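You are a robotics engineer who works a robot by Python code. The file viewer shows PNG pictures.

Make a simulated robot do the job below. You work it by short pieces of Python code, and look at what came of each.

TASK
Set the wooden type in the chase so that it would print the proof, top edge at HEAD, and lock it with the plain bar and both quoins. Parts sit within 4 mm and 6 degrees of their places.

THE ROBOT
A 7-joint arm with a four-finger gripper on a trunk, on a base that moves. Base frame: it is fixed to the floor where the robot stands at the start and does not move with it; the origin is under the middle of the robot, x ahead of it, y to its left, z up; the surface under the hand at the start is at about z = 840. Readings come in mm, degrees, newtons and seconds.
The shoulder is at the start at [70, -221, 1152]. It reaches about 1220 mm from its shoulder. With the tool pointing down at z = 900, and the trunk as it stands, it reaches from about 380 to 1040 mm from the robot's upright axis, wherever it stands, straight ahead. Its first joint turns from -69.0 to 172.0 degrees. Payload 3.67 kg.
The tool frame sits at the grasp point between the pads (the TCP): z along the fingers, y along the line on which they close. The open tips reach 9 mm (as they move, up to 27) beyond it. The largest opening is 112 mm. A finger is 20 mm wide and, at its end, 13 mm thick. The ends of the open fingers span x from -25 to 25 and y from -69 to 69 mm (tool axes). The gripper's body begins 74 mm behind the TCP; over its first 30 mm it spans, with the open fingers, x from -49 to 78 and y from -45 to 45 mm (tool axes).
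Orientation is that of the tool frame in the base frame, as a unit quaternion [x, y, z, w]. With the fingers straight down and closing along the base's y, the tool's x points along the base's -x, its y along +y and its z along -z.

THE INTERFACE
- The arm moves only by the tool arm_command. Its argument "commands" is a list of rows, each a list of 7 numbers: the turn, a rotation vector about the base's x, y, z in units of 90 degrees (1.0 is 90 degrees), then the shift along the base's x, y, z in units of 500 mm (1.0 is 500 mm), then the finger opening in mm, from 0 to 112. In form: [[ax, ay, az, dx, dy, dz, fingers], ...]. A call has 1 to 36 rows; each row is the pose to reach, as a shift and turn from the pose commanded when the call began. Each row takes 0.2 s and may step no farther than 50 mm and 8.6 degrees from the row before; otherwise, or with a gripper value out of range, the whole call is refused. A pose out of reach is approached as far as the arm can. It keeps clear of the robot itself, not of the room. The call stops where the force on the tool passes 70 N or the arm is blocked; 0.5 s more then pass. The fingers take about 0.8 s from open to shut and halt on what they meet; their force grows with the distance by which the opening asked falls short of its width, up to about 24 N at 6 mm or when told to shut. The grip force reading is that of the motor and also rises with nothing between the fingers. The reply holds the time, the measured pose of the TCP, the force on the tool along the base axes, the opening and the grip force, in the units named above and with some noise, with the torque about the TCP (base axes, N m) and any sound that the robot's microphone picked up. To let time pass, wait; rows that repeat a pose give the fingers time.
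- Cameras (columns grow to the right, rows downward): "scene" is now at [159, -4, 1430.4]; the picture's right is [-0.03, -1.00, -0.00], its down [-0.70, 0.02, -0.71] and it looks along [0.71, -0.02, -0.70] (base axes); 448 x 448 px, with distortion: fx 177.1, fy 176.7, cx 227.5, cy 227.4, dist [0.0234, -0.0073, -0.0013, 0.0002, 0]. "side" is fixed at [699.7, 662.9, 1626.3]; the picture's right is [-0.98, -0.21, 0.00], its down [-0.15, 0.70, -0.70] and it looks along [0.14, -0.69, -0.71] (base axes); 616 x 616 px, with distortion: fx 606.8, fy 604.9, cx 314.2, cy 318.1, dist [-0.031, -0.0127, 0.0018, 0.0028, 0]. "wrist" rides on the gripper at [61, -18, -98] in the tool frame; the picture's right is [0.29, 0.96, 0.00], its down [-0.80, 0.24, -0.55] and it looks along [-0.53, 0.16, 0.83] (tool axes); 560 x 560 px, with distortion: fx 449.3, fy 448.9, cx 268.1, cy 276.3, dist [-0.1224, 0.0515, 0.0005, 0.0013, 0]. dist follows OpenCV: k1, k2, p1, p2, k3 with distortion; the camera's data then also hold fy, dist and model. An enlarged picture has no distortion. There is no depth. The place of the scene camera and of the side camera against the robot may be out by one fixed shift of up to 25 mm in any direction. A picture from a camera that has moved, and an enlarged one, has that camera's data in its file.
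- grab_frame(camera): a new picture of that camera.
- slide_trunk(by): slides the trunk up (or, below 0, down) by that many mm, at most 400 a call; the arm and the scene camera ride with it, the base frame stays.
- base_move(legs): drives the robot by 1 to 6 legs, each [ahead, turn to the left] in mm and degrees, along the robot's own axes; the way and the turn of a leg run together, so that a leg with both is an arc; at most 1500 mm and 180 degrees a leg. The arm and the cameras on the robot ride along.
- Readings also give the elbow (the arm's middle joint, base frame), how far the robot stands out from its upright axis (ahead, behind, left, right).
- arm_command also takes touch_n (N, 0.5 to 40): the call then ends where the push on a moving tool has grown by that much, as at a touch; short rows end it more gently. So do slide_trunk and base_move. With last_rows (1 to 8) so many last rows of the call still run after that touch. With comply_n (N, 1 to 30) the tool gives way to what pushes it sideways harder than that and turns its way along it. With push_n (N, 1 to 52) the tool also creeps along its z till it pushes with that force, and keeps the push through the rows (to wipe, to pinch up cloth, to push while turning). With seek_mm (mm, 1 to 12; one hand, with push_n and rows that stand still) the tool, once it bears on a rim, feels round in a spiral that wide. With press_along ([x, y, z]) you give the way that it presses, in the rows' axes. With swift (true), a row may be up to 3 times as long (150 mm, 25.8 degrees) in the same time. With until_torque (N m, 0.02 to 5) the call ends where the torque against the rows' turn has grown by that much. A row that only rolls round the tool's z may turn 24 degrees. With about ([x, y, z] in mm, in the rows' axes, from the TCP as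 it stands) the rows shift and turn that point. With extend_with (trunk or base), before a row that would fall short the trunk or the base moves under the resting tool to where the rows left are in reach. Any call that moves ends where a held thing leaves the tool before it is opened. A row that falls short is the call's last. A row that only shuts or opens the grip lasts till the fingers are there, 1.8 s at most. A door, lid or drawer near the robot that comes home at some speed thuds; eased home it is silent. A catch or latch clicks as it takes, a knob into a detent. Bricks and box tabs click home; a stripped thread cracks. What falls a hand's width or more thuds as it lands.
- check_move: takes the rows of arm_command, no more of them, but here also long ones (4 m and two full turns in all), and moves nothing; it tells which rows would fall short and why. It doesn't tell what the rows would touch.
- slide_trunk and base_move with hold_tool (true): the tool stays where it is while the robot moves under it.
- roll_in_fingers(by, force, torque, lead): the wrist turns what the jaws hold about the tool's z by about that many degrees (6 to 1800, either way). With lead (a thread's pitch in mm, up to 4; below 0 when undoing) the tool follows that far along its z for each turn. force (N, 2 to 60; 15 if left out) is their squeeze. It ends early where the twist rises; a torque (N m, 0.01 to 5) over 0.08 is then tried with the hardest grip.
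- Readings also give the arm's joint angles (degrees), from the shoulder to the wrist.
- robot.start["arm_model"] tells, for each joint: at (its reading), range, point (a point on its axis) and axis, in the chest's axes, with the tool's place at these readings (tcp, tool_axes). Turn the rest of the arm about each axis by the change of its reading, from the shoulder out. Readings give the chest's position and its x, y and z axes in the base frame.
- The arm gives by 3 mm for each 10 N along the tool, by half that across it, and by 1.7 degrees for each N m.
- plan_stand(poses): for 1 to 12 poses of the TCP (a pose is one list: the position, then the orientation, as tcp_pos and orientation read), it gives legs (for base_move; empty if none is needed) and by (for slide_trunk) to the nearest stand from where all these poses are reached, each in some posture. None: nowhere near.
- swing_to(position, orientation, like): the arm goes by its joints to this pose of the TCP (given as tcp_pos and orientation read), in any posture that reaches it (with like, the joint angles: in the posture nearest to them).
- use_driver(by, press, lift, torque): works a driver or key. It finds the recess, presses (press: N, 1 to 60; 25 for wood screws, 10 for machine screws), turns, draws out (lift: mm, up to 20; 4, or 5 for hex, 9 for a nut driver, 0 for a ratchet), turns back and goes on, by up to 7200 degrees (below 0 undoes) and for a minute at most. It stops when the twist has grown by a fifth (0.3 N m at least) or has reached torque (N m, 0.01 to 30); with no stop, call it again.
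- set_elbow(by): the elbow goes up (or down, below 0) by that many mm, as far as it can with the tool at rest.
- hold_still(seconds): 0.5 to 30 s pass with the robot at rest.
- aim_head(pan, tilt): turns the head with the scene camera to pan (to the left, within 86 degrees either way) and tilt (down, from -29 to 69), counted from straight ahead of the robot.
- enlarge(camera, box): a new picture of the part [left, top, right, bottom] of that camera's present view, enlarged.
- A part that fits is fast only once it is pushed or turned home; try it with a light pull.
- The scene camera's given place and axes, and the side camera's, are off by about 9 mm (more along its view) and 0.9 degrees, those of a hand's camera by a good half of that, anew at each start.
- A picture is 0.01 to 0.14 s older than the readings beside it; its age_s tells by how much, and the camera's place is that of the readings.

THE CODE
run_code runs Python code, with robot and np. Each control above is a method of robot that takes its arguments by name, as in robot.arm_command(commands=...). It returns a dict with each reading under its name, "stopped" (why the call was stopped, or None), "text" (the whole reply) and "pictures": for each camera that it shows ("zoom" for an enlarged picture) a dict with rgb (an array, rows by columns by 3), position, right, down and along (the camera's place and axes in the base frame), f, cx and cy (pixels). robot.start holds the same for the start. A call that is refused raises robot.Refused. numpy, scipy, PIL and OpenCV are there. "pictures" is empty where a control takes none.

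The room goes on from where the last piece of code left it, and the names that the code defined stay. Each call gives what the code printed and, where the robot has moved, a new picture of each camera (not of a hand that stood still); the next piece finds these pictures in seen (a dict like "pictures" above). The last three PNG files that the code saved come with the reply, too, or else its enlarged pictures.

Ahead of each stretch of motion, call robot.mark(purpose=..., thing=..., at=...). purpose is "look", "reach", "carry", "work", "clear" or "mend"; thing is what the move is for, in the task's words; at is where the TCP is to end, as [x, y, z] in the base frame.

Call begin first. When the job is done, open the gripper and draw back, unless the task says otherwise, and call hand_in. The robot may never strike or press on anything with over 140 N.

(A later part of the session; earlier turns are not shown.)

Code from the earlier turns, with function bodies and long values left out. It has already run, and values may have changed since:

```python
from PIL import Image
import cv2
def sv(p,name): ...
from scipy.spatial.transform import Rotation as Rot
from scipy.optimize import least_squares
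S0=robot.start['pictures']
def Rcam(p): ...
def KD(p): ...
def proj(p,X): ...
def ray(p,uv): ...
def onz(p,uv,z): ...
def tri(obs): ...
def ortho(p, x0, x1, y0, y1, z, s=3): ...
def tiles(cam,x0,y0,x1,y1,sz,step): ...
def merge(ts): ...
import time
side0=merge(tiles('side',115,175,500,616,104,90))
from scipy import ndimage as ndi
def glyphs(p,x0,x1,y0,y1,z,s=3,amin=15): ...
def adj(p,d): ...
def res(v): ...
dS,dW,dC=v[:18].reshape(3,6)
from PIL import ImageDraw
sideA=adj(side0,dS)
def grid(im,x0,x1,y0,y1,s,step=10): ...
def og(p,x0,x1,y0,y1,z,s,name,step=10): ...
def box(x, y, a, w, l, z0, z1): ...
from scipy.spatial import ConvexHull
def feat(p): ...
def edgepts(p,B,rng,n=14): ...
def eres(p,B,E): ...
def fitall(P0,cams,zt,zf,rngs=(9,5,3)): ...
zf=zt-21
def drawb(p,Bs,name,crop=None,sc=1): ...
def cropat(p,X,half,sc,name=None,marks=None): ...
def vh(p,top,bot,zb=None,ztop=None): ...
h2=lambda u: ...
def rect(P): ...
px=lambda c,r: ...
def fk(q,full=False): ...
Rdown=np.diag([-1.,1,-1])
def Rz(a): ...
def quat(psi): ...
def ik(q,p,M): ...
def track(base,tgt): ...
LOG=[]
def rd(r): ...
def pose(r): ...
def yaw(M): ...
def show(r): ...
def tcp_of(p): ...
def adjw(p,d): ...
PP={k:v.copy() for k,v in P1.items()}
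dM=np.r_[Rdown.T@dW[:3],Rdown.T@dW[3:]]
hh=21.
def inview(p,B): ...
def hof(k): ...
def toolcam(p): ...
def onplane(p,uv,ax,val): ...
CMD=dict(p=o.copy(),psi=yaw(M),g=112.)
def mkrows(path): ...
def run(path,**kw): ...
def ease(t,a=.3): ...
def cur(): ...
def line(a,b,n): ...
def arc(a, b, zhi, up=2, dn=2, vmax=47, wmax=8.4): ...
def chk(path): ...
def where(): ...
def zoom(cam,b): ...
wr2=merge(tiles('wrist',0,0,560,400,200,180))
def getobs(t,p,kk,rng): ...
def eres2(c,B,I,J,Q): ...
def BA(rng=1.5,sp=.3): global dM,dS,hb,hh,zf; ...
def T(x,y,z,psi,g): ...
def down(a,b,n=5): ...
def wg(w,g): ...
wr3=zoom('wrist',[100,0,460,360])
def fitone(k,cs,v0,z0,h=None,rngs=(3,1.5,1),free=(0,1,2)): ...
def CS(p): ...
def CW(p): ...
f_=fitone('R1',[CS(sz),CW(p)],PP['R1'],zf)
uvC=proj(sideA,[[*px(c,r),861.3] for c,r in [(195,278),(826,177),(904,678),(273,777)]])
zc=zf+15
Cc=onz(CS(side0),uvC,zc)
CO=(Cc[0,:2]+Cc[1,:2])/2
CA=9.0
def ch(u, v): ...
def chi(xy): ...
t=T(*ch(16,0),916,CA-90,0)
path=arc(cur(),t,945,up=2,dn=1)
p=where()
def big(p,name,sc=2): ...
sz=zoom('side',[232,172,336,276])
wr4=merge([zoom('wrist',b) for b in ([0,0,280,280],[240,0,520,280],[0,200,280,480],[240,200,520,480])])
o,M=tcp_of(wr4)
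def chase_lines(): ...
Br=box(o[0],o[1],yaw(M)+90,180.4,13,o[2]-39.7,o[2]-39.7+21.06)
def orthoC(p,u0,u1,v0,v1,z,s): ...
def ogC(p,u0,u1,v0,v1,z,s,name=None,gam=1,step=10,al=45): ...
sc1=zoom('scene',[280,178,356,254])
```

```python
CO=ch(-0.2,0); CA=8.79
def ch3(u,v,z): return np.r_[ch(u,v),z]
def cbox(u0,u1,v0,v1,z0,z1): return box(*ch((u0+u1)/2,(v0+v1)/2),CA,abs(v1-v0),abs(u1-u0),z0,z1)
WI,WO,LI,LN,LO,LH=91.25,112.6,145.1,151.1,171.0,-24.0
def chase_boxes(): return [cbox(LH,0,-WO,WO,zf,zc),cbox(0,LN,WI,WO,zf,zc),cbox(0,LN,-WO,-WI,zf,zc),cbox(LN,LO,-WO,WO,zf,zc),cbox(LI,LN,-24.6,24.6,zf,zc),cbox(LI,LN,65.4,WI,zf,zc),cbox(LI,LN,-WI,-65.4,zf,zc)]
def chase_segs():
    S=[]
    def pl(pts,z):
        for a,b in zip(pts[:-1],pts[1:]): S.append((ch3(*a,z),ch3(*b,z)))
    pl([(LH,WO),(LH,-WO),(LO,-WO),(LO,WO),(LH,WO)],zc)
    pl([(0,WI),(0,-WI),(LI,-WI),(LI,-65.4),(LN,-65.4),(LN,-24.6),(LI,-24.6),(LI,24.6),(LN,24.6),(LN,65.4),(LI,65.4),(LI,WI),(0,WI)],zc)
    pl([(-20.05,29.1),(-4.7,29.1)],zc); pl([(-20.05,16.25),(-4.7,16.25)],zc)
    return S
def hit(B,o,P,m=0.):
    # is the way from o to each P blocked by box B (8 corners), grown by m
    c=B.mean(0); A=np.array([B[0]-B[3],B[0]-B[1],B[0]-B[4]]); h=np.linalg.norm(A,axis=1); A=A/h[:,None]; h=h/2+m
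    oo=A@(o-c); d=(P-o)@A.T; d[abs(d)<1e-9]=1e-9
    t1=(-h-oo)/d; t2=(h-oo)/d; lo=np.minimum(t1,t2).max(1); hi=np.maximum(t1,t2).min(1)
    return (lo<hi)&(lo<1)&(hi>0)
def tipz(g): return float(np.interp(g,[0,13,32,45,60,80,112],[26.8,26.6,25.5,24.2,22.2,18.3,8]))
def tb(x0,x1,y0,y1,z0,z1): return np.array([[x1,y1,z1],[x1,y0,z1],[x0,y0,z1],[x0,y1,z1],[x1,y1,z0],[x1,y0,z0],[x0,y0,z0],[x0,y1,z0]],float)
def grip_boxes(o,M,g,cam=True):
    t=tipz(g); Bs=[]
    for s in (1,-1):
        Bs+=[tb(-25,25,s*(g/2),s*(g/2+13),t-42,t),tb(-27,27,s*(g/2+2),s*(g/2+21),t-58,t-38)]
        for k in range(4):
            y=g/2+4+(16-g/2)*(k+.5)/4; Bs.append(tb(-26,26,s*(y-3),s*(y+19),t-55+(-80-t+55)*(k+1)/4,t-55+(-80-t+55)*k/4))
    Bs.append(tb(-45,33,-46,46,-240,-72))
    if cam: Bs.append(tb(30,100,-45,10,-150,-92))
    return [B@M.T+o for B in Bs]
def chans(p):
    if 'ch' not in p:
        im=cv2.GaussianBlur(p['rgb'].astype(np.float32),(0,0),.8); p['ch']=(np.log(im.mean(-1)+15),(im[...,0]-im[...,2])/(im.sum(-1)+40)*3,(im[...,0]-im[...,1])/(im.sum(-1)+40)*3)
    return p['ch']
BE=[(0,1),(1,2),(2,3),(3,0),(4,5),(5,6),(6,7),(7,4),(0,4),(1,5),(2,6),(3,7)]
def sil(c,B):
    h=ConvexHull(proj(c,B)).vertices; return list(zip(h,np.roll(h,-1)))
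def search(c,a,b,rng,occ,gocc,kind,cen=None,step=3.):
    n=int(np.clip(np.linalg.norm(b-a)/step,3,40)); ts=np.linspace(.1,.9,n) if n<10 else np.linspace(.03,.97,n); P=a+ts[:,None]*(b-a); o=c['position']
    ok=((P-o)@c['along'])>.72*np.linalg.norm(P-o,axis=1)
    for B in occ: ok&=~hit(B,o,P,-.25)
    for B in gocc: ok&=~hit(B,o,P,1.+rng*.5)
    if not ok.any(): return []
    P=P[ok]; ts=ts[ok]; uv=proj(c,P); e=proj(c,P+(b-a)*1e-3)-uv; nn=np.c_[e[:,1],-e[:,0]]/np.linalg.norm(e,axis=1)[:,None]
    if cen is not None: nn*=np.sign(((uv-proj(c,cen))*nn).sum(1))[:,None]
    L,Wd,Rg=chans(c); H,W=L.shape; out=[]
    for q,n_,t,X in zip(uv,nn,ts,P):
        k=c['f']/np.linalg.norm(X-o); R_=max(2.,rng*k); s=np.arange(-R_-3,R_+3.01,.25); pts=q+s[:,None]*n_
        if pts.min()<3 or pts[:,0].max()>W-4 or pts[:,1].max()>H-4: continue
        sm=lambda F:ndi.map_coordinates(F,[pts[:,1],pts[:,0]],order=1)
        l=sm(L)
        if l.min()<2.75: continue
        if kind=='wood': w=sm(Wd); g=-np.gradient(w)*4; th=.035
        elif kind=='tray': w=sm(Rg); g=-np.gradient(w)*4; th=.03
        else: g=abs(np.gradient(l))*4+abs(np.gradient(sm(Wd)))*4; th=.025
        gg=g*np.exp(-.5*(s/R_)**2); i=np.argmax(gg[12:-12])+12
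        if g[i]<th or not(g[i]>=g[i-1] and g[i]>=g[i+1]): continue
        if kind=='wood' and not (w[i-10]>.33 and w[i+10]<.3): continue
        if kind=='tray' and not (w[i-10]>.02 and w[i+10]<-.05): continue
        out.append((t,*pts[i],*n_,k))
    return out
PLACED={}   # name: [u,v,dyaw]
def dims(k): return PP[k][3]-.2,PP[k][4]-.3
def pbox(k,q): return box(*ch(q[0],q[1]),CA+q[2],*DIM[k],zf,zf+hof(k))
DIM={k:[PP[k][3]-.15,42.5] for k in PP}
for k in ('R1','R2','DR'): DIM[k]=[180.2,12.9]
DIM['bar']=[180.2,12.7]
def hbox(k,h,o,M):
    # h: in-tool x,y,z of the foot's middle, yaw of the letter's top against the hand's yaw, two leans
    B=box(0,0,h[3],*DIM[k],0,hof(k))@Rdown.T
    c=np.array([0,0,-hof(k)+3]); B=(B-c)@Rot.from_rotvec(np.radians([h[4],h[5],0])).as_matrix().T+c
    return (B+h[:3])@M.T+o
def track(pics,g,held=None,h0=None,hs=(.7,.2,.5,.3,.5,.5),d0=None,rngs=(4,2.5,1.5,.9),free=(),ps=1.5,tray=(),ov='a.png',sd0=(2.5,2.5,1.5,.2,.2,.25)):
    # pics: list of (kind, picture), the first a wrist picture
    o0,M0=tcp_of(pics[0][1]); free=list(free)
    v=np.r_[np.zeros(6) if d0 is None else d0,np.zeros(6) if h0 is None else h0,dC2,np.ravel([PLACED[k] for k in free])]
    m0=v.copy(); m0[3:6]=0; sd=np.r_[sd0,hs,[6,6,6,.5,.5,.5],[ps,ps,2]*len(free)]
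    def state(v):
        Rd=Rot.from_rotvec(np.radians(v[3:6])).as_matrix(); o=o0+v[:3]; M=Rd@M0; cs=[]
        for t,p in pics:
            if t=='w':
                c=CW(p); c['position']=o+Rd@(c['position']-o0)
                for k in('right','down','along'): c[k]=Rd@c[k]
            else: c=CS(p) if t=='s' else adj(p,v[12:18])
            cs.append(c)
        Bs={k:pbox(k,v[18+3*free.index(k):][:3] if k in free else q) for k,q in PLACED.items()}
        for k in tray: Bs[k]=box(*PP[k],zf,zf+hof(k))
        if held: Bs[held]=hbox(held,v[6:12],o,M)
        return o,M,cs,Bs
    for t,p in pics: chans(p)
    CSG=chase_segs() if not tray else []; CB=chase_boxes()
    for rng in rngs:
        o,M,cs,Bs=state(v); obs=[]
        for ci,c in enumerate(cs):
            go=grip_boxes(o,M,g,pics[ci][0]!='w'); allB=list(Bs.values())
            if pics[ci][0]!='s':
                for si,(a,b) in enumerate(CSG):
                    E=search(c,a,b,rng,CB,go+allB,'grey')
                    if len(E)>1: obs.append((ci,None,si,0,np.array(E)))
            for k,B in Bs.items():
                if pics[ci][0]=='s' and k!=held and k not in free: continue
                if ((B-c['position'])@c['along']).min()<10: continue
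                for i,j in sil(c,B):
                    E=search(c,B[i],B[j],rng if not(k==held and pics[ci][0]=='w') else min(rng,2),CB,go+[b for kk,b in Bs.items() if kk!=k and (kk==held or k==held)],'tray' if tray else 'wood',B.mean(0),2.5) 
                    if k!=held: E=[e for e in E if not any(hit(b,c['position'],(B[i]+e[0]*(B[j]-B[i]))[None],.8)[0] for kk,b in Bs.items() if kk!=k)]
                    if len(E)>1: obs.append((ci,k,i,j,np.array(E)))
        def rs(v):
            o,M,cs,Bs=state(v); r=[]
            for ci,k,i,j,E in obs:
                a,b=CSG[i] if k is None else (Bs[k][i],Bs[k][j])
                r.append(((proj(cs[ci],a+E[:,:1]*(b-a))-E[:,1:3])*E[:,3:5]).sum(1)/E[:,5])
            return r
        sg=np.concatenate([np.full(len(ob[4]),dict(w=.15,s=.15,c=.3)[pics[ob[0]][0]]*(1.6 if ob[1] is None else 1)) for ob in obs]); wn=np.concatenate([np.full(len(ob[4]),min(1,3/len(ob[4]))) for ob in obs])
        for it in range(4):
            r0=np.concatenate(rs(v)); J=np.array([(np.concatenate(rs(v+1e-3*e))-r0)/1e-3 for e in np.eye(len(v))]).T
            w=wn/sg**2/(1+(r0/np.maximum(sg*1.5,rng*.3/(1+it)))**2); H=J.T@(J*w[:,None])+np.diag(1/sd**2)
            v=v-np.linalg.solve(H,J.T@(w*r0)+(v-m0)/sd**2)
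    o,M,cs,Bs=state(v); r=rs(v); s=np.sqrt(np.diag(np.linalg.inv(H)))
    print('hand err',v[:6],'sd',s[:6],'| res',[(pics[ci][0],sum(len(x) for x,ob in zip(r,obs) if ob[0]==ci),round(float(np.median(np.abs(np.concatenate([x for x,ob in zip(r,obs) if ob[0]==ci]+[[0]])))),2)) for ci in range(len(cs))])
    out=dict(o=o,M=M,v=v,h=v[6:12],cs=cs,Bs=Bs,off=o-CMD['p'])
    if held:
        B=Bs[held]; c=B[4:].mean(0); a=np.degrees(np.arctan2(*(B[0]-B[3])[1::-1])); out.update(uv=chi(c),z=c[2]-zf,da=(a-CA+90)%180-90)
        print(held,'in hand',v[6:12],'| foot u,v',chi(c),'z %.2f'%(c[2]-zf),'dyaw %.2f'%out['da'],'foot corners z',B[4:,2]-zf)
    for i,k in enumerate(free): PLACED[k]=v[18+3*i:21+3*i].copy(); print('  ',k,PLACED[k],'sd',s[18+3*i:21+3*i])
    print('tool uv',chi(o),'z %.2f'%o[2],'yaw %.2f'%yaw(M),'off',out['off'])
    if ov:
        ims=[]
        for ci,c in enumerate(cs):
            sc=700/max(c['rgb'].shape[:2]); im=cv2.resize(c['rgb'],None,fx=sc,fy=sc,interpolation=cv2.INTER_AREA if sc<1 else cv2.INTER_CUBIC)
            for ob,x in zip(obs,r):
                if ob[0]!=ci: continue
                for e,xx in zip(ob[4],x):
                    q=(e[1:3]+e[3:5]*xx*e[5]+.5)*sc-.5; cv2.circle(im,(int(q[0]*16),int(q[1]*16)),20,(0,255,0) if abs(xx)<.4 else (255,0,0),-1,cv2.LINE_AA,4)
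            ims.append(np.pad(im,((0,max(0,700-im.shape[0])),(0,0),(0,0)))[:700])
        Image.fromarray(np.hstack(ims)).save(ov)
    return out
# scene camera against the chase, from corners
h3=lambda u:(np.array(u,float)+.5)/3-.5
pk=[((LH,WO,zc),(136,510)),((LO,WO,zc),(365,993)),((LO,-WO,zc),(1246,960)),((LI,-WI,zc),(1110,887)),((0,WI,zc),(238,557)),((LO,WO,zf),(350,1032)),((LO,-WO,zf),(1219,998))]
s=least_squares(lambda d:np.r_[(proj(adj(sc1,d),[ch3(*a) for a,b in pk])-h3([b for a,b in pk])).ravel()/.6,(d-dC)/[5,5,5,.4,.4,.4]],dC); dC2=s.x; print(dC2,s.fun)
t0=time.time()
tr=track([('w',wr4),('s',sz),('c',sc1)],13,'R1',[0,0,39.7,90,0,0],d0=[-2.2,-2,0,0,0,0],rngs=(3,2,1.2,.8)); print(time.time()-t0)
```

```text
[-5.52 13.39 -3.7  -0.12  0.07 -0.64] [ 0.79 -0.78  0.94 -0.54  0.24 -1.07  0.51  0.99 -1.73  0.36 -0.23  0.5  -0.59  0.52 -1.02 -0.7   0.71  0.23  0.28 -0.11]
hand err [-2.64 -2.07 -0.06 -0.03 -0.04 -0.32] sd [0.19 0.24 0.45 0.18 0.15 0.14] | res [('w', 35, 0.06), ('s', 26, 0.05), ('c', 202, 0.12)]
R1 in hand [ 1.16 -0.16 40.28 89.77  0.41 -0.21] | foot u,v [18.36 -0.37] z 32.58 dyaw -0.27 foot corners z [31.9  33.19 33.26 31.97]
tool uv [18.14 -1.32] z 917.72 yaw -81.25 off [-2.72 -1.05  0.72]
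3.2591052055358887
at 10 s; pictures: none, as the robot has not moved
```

View /workdir/runs/start0/a.png

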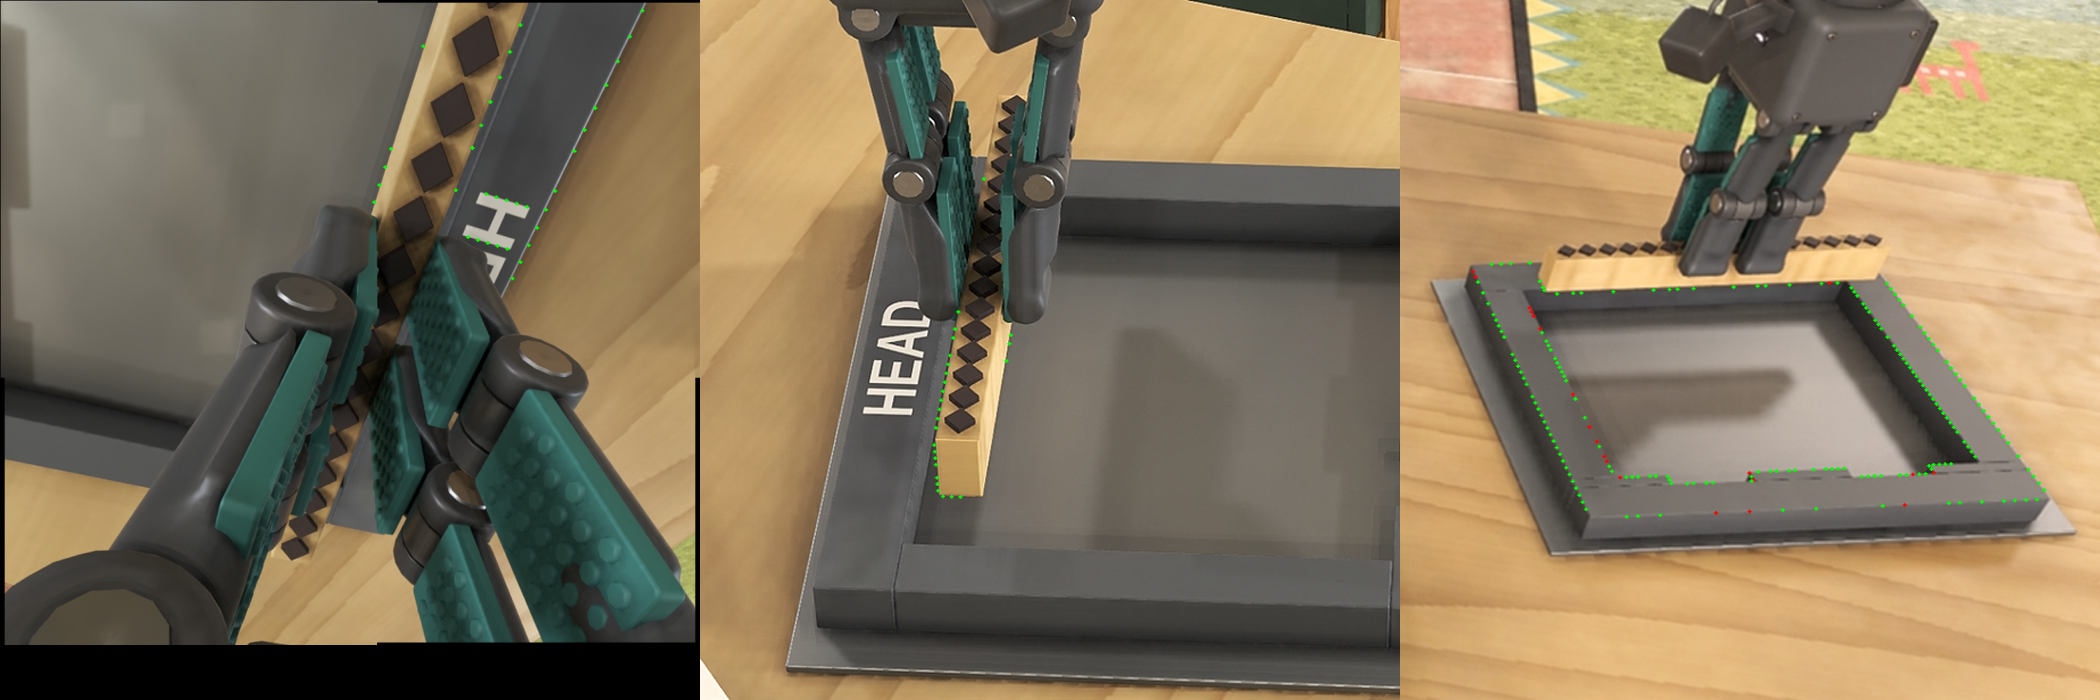

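```python
def search(c,a,b,rng,occ,gocc,kind,cen=None,step=3.):
    n=int(np.clip(np.linalg.norm(b-a)/step,3,40)); ts=np.linspace(.15,.85,n) if n<10 else np.linspace(.04,.96,n); P=a+ts[:,None]*(b-a); o=c['position']
    ok=((P-o)@c['along'])>.72*np.linalg.norm(P-o,axis=1)
    for B in occ: ok&=~hit(B,o,P,-.25)
    for B in gocc: ok&=~hit(B,o,P,.6+rng*.3)
    if not ok.any(): return []
    P=P[ok]; ts=ts[ok]; uv=proj(c,P); e=proj(c,P+(b-a)*1e-3)-uv; nn=np.c_[e[:,1],-e[:,0]]/np.linalg.norm(e,axis=1)[:,None]
    if cen is not None: nn*=np.sign(((uv-proj(c,cen))*nn).sum(1))[:,None]
    L,Wd,Rg=chans(c); H,W=L.shape; out=[]
    for q,n_,t,X in zip(uv,nn,ts,P):
        k=c['f']/np.linalg.norm(X-o); R_=max(2.,rng*k); s=np.arange(-R_-3,R_+3.01,.25); pts=q+s[:,None]*n_
        if pts.min()<3 or pts[:,0].max()>W-4 or pts[:,1].max()>H-4: continue
        sm=lambda F:ndi.gaussian_filter1d(ndi.map_coordinates(F,[pts[:,1],pts[:,0]],order=1),2,mode='nearest')
        l=sm(L)
        if l.min()<2.75: continue
        if kind=='wood': w=sm(Wd); g=-np.gradient(w)*4; th=.03
        elif kind=='tray': w=sm(Rg); g=-np.gradient(w)*4; th=.025
        else: g=abs(np.gradient(l))*4+abs(np.gradient(sm(Wd)))*4; th=.02
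        pk=np.nonzero((g[1:-1]>=g[:-2])&(g[1:-1]>=g[2:])&(g[1:-1]>th))[0]+1; pk=pk[(pk>=11)&(pk<len(s)-11)]
        if kind=='wood': pk=pk[(w[pk-10]>.3)&(w[pk+10]<.33)]
        if kind=='tray': pk=pk[(w[pk-10]>.02)&(w[pk+10]<-.05)]
        if not len(pk): continue
        i=pk[np.argmax(g[pk]*np.exp(-.5*(s[pk]/R_)**2))]
        out.append((t,*pts[i],*n_,k))
    return out
tcw=toolcam(wr4)
for uv in [(458,437),(816,535),(368,480),(878,575),(163,818),(330,790),(1020,900)]: print(uv,onplane(tcw,uv,0,26)[0])
def grip_boxes(o,M,g,cam=True):
    t=tipz(g); Bs=[]
    for s in (1,-1):
        Bs+=[tb(-25,25,s*(g/2),s*(g/2+13),t-40,t),tb(-27,27,s*(g/2+2),s*(g/2+18),t-54,t-37)]
        for k in range(4):
            y=g/2+3+(15-g/2)*(k+.5)/4; Bs.append(tb(-26,26,s*(y-1),s*(y+15),t-52+(-80-t+52)*(k+1)/4,t-52+(-80-t+52)*k/4))
    Bs.append(tb(-45,28,-46,46,-240,-76))
    if cam: Bs.append(tb(30,100,-45,10,-150,-92))
    return [B@M.T+o for B in Bs]
tr=track([('w',wr4),('s',sz),('c',sc1)],13,'R1',[0,0,39.7,90,0,0],d0=[-2.2,-2,0,0,0,0],rngs=(3,2,1.2,.8))
im=Image.open('a.png'); im.save('b.png')
```

```text
(458, 437) [ 26.   -19.28 -20.62]
(816, 535) [ 26.    20.58 -21.27]
(368, 480) [ 26.   -26.34 -33.37]
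(878, 575) [ 26.   26.1 -26.6]
(163, 818) [ 26.   -30.45 -70.59]
(330, 790) [ 26.   -22.86 -66.98]
(1020, 900) [ 26.    21.86 -65.3 ]
hand err [-2.52 -2.02  0.57 -0.05  0.18 -0.17] sd [0.16 0.17 0.3  0.13 0.12 0.11] | res [('w', 86, 0.16), ('s', 51, 0.11), ('c', 320, 0.21)]
R1 in hand [ 2.22 -0.13 40.62 89.81  0.34  0.21] | foot u,v [18.35  0.86] z 32.88 dyaw -0.07 foot corners z [32.88 32.77 32.88 32.98]
tool uv [18.01 -1.3 ] z 918.36 yaw -81.09 off [-2.6  -1.    1.36]
at 10 s; pictures: none, as the robot has not moved
```

```python
for z in (17,18,19): print(z,onplane(tcw,[(712,68),(677,165),(646,251),(618,330),(441,821)],2,z)[:,:2].tolist())
g_,_=glyphs(CS(side0),760,970,200,270,zf+hh+.7,s=6); g_=g_[(g_[:,2]>20)&(g_[:,2]<70)]; u_=np.array([np.cos(np.radians(-9.97)),np.sin(np.radians(-9.97))]); print((g_[:,:2]-PP['R1'][:2])@u_)
drawb(tr['cs'][2],chase_boxes()+[tr['Bs']['R1']],'a.png',crop=(10,120,440,370),sc=3.5)
```

```text
17 [[62.95911593085456, -0.19344579005580442], [51.92769427269124, -0.23803806225982171], [41.009197494179816, -0.27825016243158274], [29.889266592717448, -0.25551196386868114], [-78.75260329722204, -0.626708475313233]]
18 [[62.94948983295954, -0.0013778276046032545], [51.822479555206186, -0.046356497308099875], [40.80937266501584, -0.08691704025227409], [29.593086200531296, -0.06398181241427636], [-79.99017879642727, -0.43839478708769164]]
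19 [[62.93986373506453, 0.19069013484659436], [51.71726483772114, 0.14532506764362552], [40.60954783585187, 0.10441608192703455], [29.296905808345144, 0.12754833904013196], [-81.22775429563251, -0.2500810988621538]]
[ 82.75  71.75  60.77  49.71  38.69  27.74  16.78   5.61  -5.35 -16.42 -27.42 -38.41 -49.43 -60.51 -71.51 -82.48]
at 10 s; pictures: a.png
```

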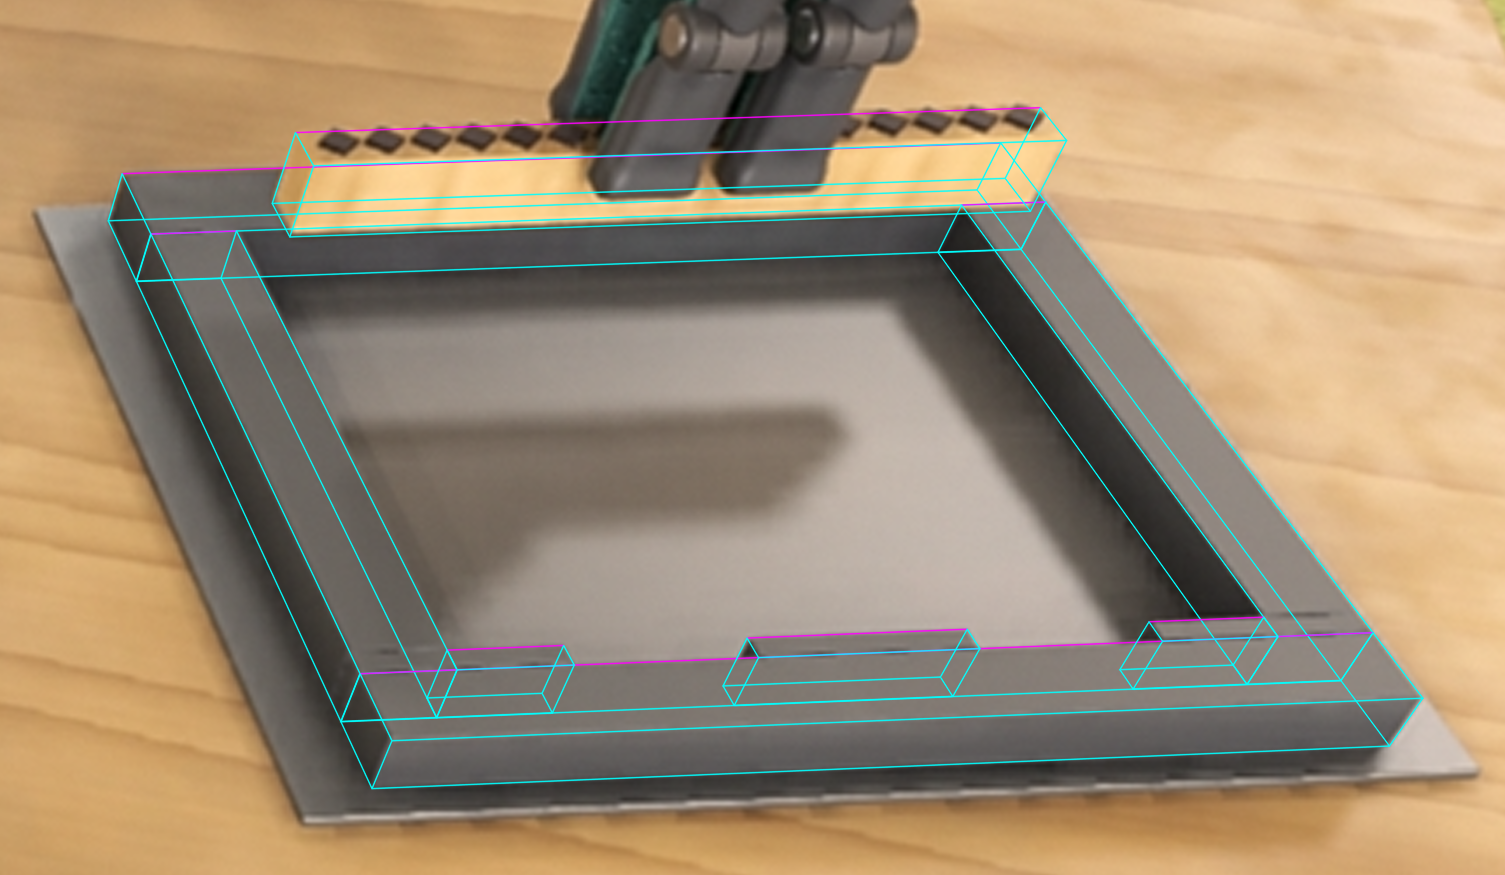

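View /workdir/runs/start0/b.png

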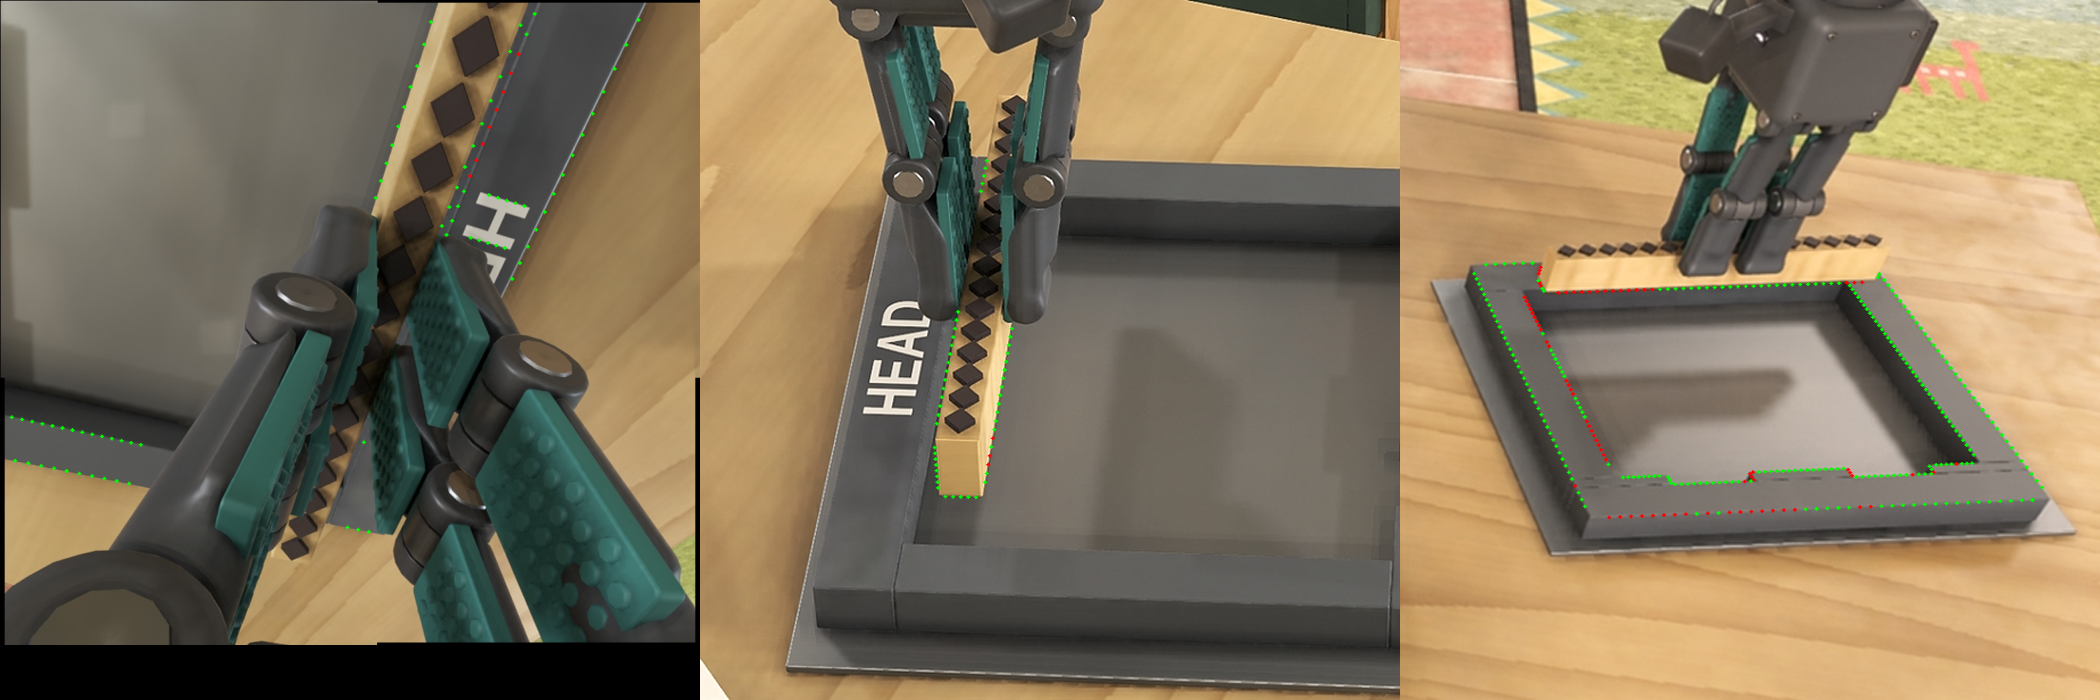

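```python
_C=dict(CMD)
CMD['p']=np.array([869.7,238.58,928.]); a_=track([('w',wr2)],32,tray=['R1','R2','DR','tree','I2'],ov=None,rngs=(3,1.5,1))
print((onz(a_['cs'][0],[(883,68),(851,168),(822,261),(606,943)],zf+hh+1.4)[:,:2]-PP['R1'][:2])@u_)
CMD['p']=LOG[1][1]['p']; b_=track([('w',wr3)],13,tray=['R1','DR'],ov=None,rngs=(3,1.5,1))
print((onz(b_['cs'][0],[(395,48),(368,124),(343,191)],zf+hh+1.4)[:,:2]-PP['R1'][:2])@u_)
CMD.update(_C)
for rr,cc in LOG: print(np.array(rr['tcp_pos'])-cc['p'])
```

```text
hand err [ 0.36 -0.03  0.17  0.09  0.04  0.03] sd [0.1  0.09 0.06 0.06 0.07 0.02] | res [('w', 152, 0.03)]
tool uv [ 57.99 562.65] z 927.19 yaw -9.80 off [-1.07 -1.54 -0.81]
[-60.84 -49.9  -38.88  82.29]
hand err [ 2.47 -2.03 -0.38 -0.01 -0.03  0.04] sd [0.34 0.16 0.39 0.18 0.19 0.13] | res [('w', 41, 0.05)]
tool uv [ 57.33 558.5 ] z 884.17 yaw -9.84 off [ 1.35 -1.58 -2.01]
[-60.28 -49.28 -38.39]
[-2.1   1.22 -1.3 ]
[ 0.54  1.58 -0.98]
[-0.41  3.47  1.7 ]
at 10 s; pictures: none, as the robot has not moved
```

```python
def step(du=0,dv=0,dz=0,dpsi=0,g=None,base=None):
    w=(cur() if base is None else np.array(base,float)).copy(); w[:2]+=ch(du,dv)-CO; w[2]+=dz; w[3]+=dpsi
    if g is not None: w[4]=g
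    return w
def views(X=None,scene=True,wb=None):
    X=ch3(72,0,zc) if X is None else X
    W=[zoom('wrist',b) for b in (wb or ([0,0,280,280],[240,0,520,280],[0,200,280,480],[240,200,520,480]))]
    c=proj(CS(S0['side']),X)[0]; out=[('w',merge(W) if len(W)>1 else W[0]),('s',zoom('side',[c[0]-52,c[1]-52,c[0]+52,c[1]+52]))]
    if scene: out.append(('c',zoom('scene',[280,178,356,254])))
    return out
def guess(off):
    # hand error against the camera's reading, if the hand keeps this offset from its command
    return lambda V:np.r_[CMD['p']+off-tcp_of(V[0][1])[0],0,0,0]
hR=np.array([2.4,-0.1,40.4,89.85,0.3,0.2])
t=step(10-18.35,-0.86,17.5-32.88)
r=run(line(cur(),t,3))
V=views(ch3(40,0,zc+10)); tr=track(V,13,'R1',hR,hs=(.2,.2,.3,.2,.3,.3),d0=guess(tr['off'])(V),rngs=(3,2,1.2,.8))
```

```text
t 11.0 pos [1004.6 -310.7  901.4] yaw -80.92 lean [0.16 0.01] F [0.0, -0.1, -0.5] T [-0.01, 0.0, 0.0] gap 12.9 ff 24.0 q [116.6, 47.1, 43.0, 82.0, 113.0, 67.3, -68.1] STOP: None
hand err [-0.48 -2.37 -1.21 -0.08  0.32 -0.13] sd [0.18 0.16 0.29 0.11 0.13 0.12] | res [('w', 58, 0.23), ('s', 53, 0.15), ('c', 329, 0.22)]
R1 in hand [ 2.4  -0.14 40.4  89.73  0.52  0.29] | foot u,v [ 9.41 -0.37] z 16.40 dyaw -0.23 foot corners z [16.51 16.1  16.28 16.69]
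tool uv [ 8.9  -2.76] z 901.65 yaw -81.16 off [-1.76 -1.48  0.03]
at 11 s; pictures: scene, wrist, side
```

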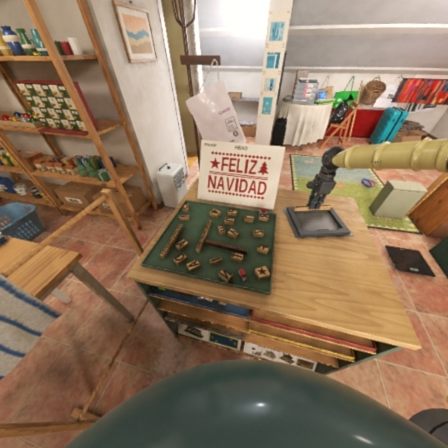

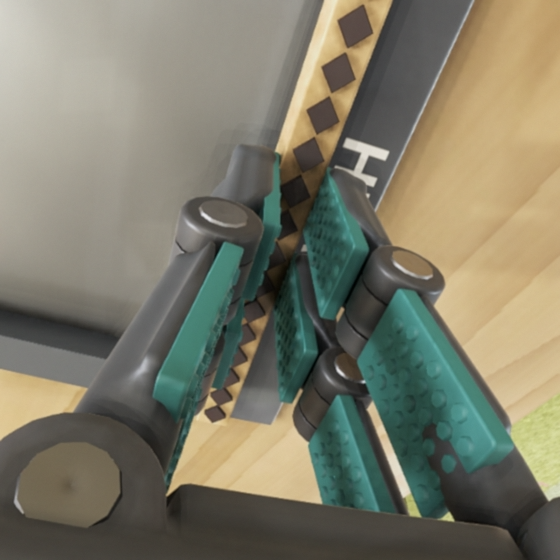

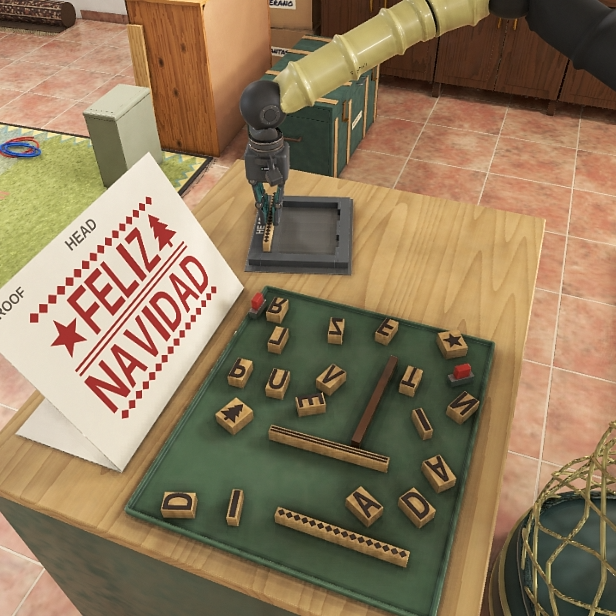

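```python
hR=tr['h']
t1=step(0,0.3,3.0-16.4,0.15); t2=step(-3.6,0,0,base=t1)
r=run(line(cur(),t1,4)+line(t1,t2,4),touch_n=3)
V=views(ch3(40,0,zc+5)); tr=track(V,13,'R1',hR,hs=(.2,.2,.3,.2,.3,.3),d0=guess(tr['off'])(V),rngs=(3,2,1.2,.8))
big(V[1][1],'b.png',2)
```

```text
t 12.9 pos [1008.7 -309.6  886.5] yaw -81.08 lean [0.16 0.01] F [-1.2, -0.5, -1.1] T [-0.03, 0.08, -0.02] gap 12.9 ff 23.5 q [115.4, 46.7, 43.0, 81.3, 112.9, 66.4, -68.2] STOP: None
hand err [-1.07 -3.24  0.76 -0.15  0.2   0.02] sd [0.16 0.15 0.27 0.12 0.13 0.1 ] | res [('w', 52, 0.05), ('s', 40, 0.17), ('c', 361, 0.22)]
R1 in hand [ 2.3  -0.08 40.22 89.68  0.83 -0.3 ] | foot u,v [ 6.52 -0.92] z 3.28 dyaw -0.14 foot corners z [2.37 3.95 4.18 2.6 ]
tool uv [ 6.04 -2.99] z 888.35 yaw -81.03 off [-2.41 -2.12  0.13]
at 13 s; pictures: scene, wrist, side, b.png
```

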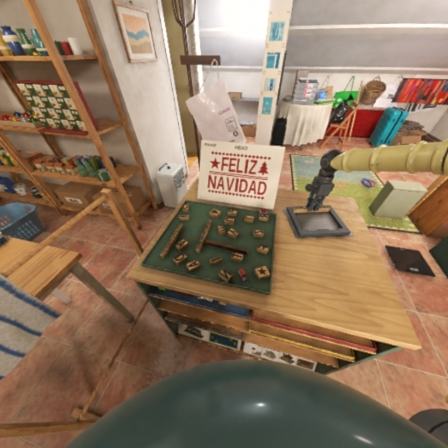

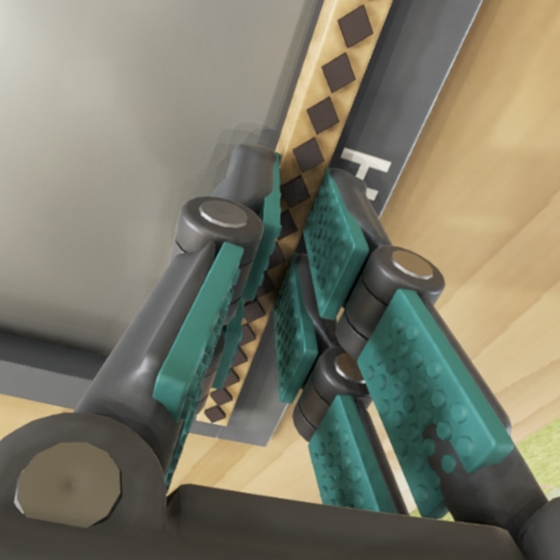

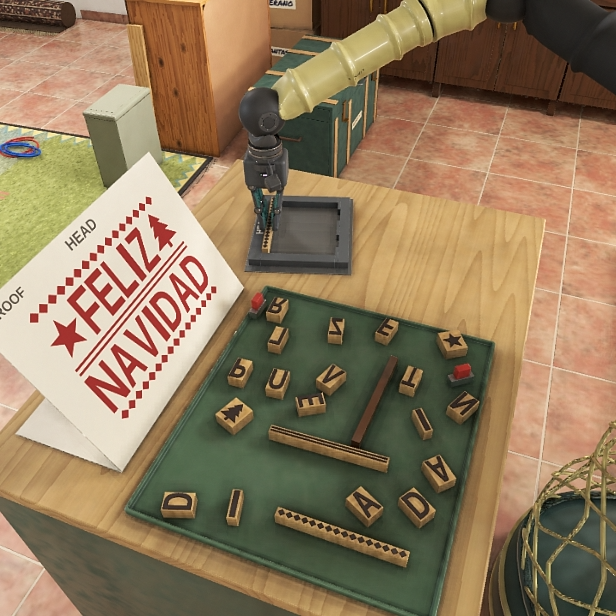

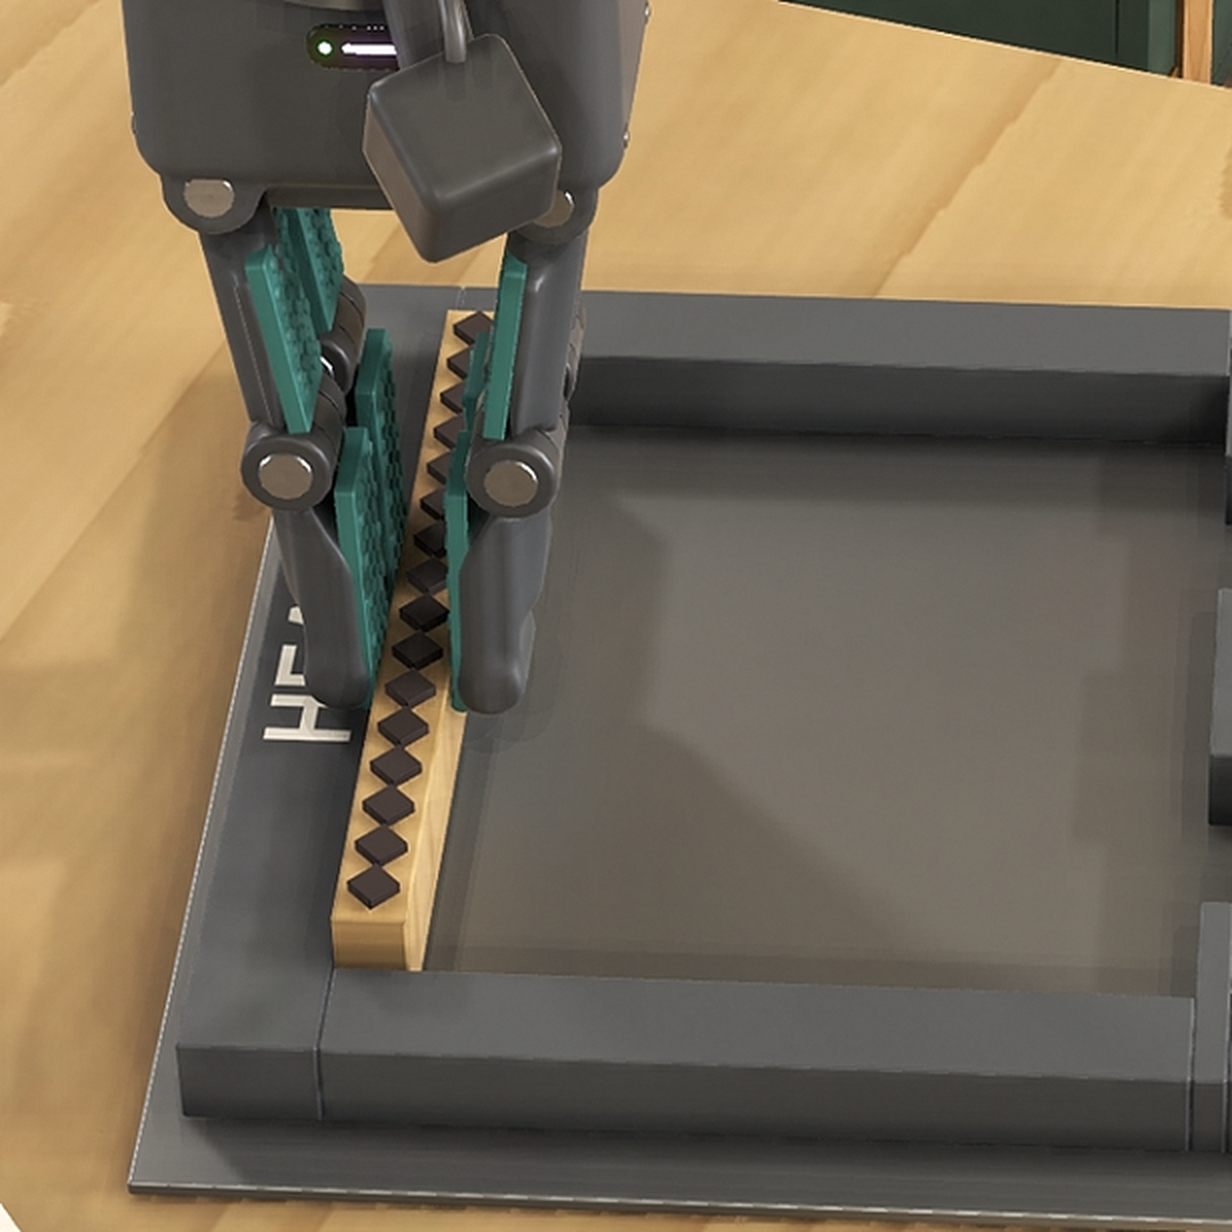

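```python
PLACED['R1']=np.array([6.5,-0.8,0.])
GD=6.8   # depth of the grip below the shoulder
def pickpose(k,psi,g=None):
    w=DIM[k][0] if DIM[k][0]<100 else DIM[k][1]
    return np.array([PP[k][0],PP[k][1],zf+hof(k)-GD+tipz(w),psi,w+14 if g is None else g])
GONE={'R1'}
QB={'q1':(599.5,17.5,29,14,40),'q2':(963.5,-72.5,79.5,14,40)}
def clearance(k,w):
    Bs=grip_boxes(w[:3],Rz(w[3])@Rdown,w[4]); out=[]
    for F in (Bs[0],Bs[6]):
        P=np.array([F[0]+(F[1]-F[0])*s+(F[3]-F[0])*t for s in np.linspace(0,1,5) for t in np.linspace(0,1,15)])[:,:2]
        for kk,v in {**PP,**QB}.items():
            if kk==k or kk in GONE: continue
            d=np.abs((P-v[:2])@Rz(v[2])[:2,:2])-[v[4]/2,v[3]/2]; out.append((round(float(np.linalg.norm(np.maximum(d,0),axis=1).min()),1),kk))
    return sorted(out)[:2]
for k in ['star','F','E','L','I1','Z','tree','DR','N','A1','V','I2','D2','A2','D1','R2','bar']:
    print(k,PP[k],clearance(k,pickpose(k,PP[k][2]-(90 if DIM[k][0]>100 else 0)))); GONE.add(k)
GONE={'R1'}
def leave(k,psi,gopen,hov=30,zhi=945,go=True):
    # open, rise and travel to the pose above the next piece
    a=wg(cur(),gopen); t=pickpose(k,psi) if isinstance(k,str) else np.array(k,float); t[2]+=hov
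    up=[a+[0,0,z,0,0] for z in (3,)]
    path=arc(up[-1],t,zhi,up=1,dn=1)
    c=robot.check_move(commands=mkrows([a]+up+path))['text']; print(c,len(path))
    if 'every row' not in c: return
    robot.mark(purpose='clear',thing=HELD,at=[float(x) for x in up[-1][:3]])
    run([a]+up)
    robot.mark(purpose='reach',thing=NAME.get(k,'quoin') if isinstance(k,str) else 'quoin',at=[float(t[0]),float(t[1]),float(t[2]-hov)])
    return run(path)
NAME=dict(star='star',tree='tree',R1='diamond rule',R2='diamond rule',DR='double rule',bar='plain bar',q1='quoin',q2='quoin',**{k:'letter '+k[0] for k in ['F','E','L','I1','Z','N','A1','V','I2','D2','A2','D1']})
HELD='diamond rule'
og(CS(side0),795,835,-70,-15,zf+hh+1.4,14,'b.png',100)
r=leave('star',PP['star'][2]-360,24)
```

```text
star [616.9  -53.12 294.61  37.32  42.75] [(40.2, 'q1'), (42.0, 'T')]
F [728.57 -60.07  70.87  23.32  42.64] [(27.4, 'bar'), (35.8, 'Z')]
E [823.72 121.1   23.95  23.38  42.65] [(0.0, 'V'), (11.5, 'U')]
L [907.63  -1.63 264.46  22.38  43.06] [(22.1, 'R'), (32.6, 'q2')]
I1 [651.62 121.3  -61.39  14.27  42.72] [(19.6, 'N'), (32.8, 'T')]
Z [814.53 -43.31 274.11  24.47  42.01] [(60.6, 'V'), (63.1, 'V')]
tree [932.69 166.7  240.08  37.34  42.93] [(19.8, 'DR'), (22.5, 'P')]
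DR [782.12 192.99  83.76 180.42  13.14] [(4.6, 'bar'), (32.9, 'bar')]
N [592.97  78.26 235.42  28.53  42.63] [(7.6, 'q1'), (36.9, 'T')]
A1 [716.06 273.12 -35.95  28.25  42.87] [(3.1, 'R2'), (5.6, 'D2')]
V [802.18  65.43 241.71  28.32  42.8 ] [(25.1, 'U'), (33.0, 'bar')]
I2 [886.4  311.41 -84.06  14.35  42.55] [(27.1, 'D1'), (28.6, 'R2')]
D2 [646.87 260.17 138.5   27.2   42.64] [(8.8, 'A2'), (25.5, 'R2')]
A2 [621.54 201.97 126.79  28.42  42.56] [(77.8, 'bar'), (86.7, 'R2')]
D1 [962.05 324.46 190.33  27.36  42.91] [(106.6, 'R2'), (112.4, 'R2')]
R2 [739.69 321.81  82.11 180.44  13.03] [(114.5, 'bar'), (154.4, 'bar')]
bar [726.37  90.02 -11.59 180.57  12.66] [(11.2, 'T'), (41.2, 'T')]
every row is in reach 15
t 14.3 pos [1009.2 -310.1  890.9] yaw -81.08 lean [0. 0.] F [0.5, 0.0, -0.9] T [0.04, 0.01, -0.02] gap 24.2 ff 0.0 q [115.5, 46.7, 43.1, 81.0, 113.1, 66.8, -68.4] STOP: None
t 18.1 pos [617.8 -50.2 913.1] yaw -65.41 lean [-0.19  0.12] F [-0.2, -0.6, 0.1] T [0.01, 0.0, 0.03] gap 51.2 ff 0.1 q [129.0, 38.8, 44.1, 137.0, 99.0, 56.4, -23.1] STOP: None
at 18 s; pictures: scene, wrist, side, b.png
```

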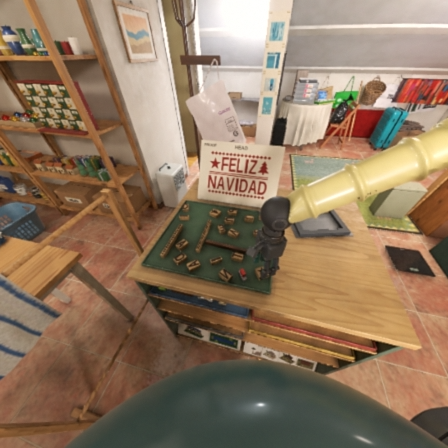

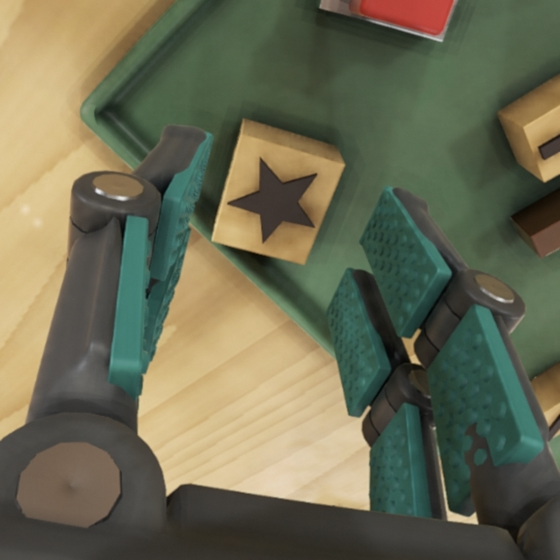

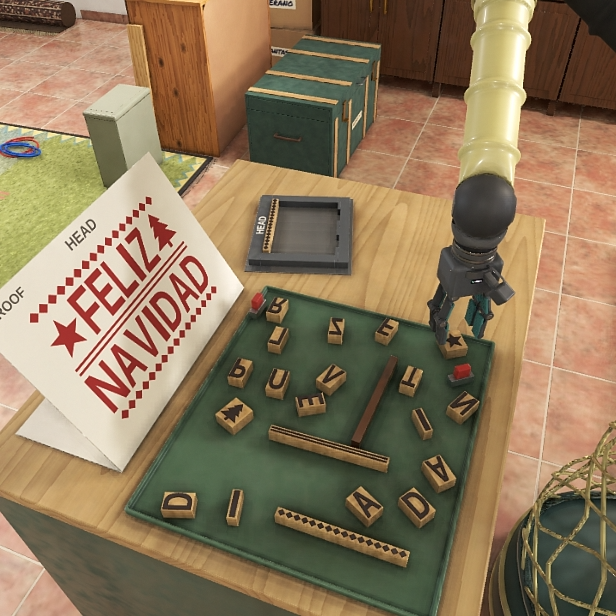

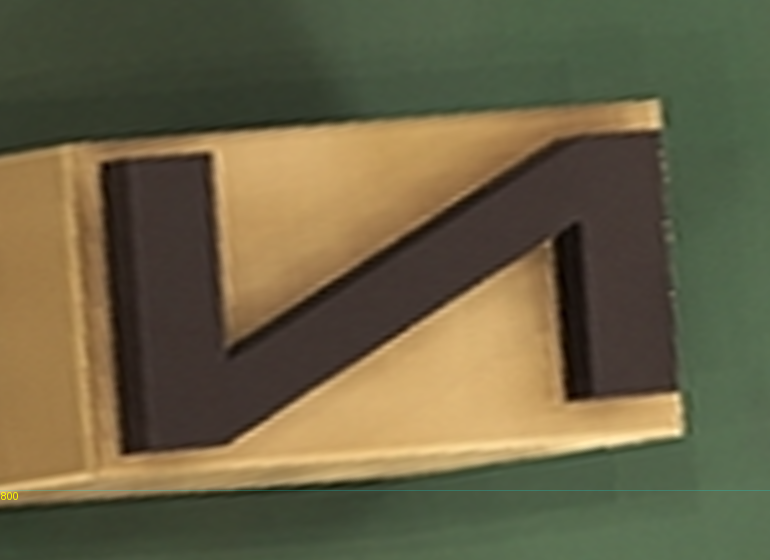

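```python
def sidechase(): 
    return merge([zoom('side',[250,180,354,284])])
def look_pick(k):
    global tp
    V=[('w',merge([zoom('wrist',b) for b in ([0,0,330,330],[230,0,560,330])]))]
    near=[kk for kk in PP if kk not in GONE and np.linalg.norm(PP[kk][:2]-PP[k][:2])<200]
    sv_=dict(PLACED); PLACED.clear()
    try: tp=track(V,CMD['g'],tray=near,d0=guess(np.array([0.,-1,0]))(V),rngs=(5,3,1.5,.8),ov='a.png')
    finally: PLACED.update(sv_)
    return tp
def survey(keys=None,name='b.png',ov=True):
    # places of the set pieces, from the side camera with the hand away
    global sp
    sp=zoom('side',[250,180,354,284]); c=CS(sp); chans(sp); c['ch']=sp['ch']; CB=chase_boxes()
    for k in keys or PLACED:
        q=np.array(PLACED[k],float); q0=q.copy()
        for rng in (2,1,.7):
            B=pbox(k,q); oth=[pbox(kk,v) for kk,v in PLACED.items() if kk!=k]; obs=[]
            for i,j in sil(c,B):
                E=search(c,B[i],B[j],rng,CB,oth,'wood',B.mean(0),2)
                E=[e for e in E if not any(hit(b,c['position'],c['position']+(B[i]+e[0]*(B[j]-B[i])-c['position'])[None]*1.1,.8)[0] for b in oth)]
                if len(E)>1: obs.append((i,j,np.array(E)))
            def f(u):
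                B=pbox(k,u); return np.concatenate([((proj(c,B[i]+E[:,:1]*(B[j]-B[i]))-E[:,1:3])*E[:,3:5]).sum(1)/E[:,5]*min(1,np.sqrt(6/len(E))) for i,j,E in obs]+[(u-q0)*.1])
            s=least_squares(f,q,loss='soft_l1',f_scale=.15); q=s.x
        PLACED[k]=q; print(' ',k,q,'pts',sum(len(o[2]) for o in obs),'v from %.2f to %.2f'%(q[1]-DIM[k][0]/2,q[1]+DIM[k][0]/2),'u from %.2f to %.2f'%(q[0]-DIM[k][1]/2,q[0]+DIM[k][1]/2))
    if ov: formview(c,name)
def formview(c,name,u1=155,s=5):
    I=ogC(c,-5,u1,-98,102,zf+hh,s,step=1000); d=ImageDraw.Draw(I)
    for k,q in PLACED.items():
        for P in chi(pbox(k,q)[:4]):
            x,y=(102-P[1])*s-.5,(P[0]+5)*s-.5; d.ellipse([x-1.5,y-1.5,x+1.5,y+1.5],fill=(0,255,255))
    I.save(name)
look_pick('star'); survey(['R1'])
```

```text
hand err [ 0.01 -2.14 -0.85  0.06  0.06  0.05] sd [0.13 0.18 0.2  0.13 0.11 0.04] | res [('w', 117, 0.07)]
tool uv [350.97 314.07] z 914.13 yaw -65.43 off [ 0.17 -0.27  0.03]
  R1 [ 7.97  0.19 -0.48] pts 94 v from -89.91 to 90.29 u from 1.52 to 14.42
at 18 s; pictures: a.png, b.png
```

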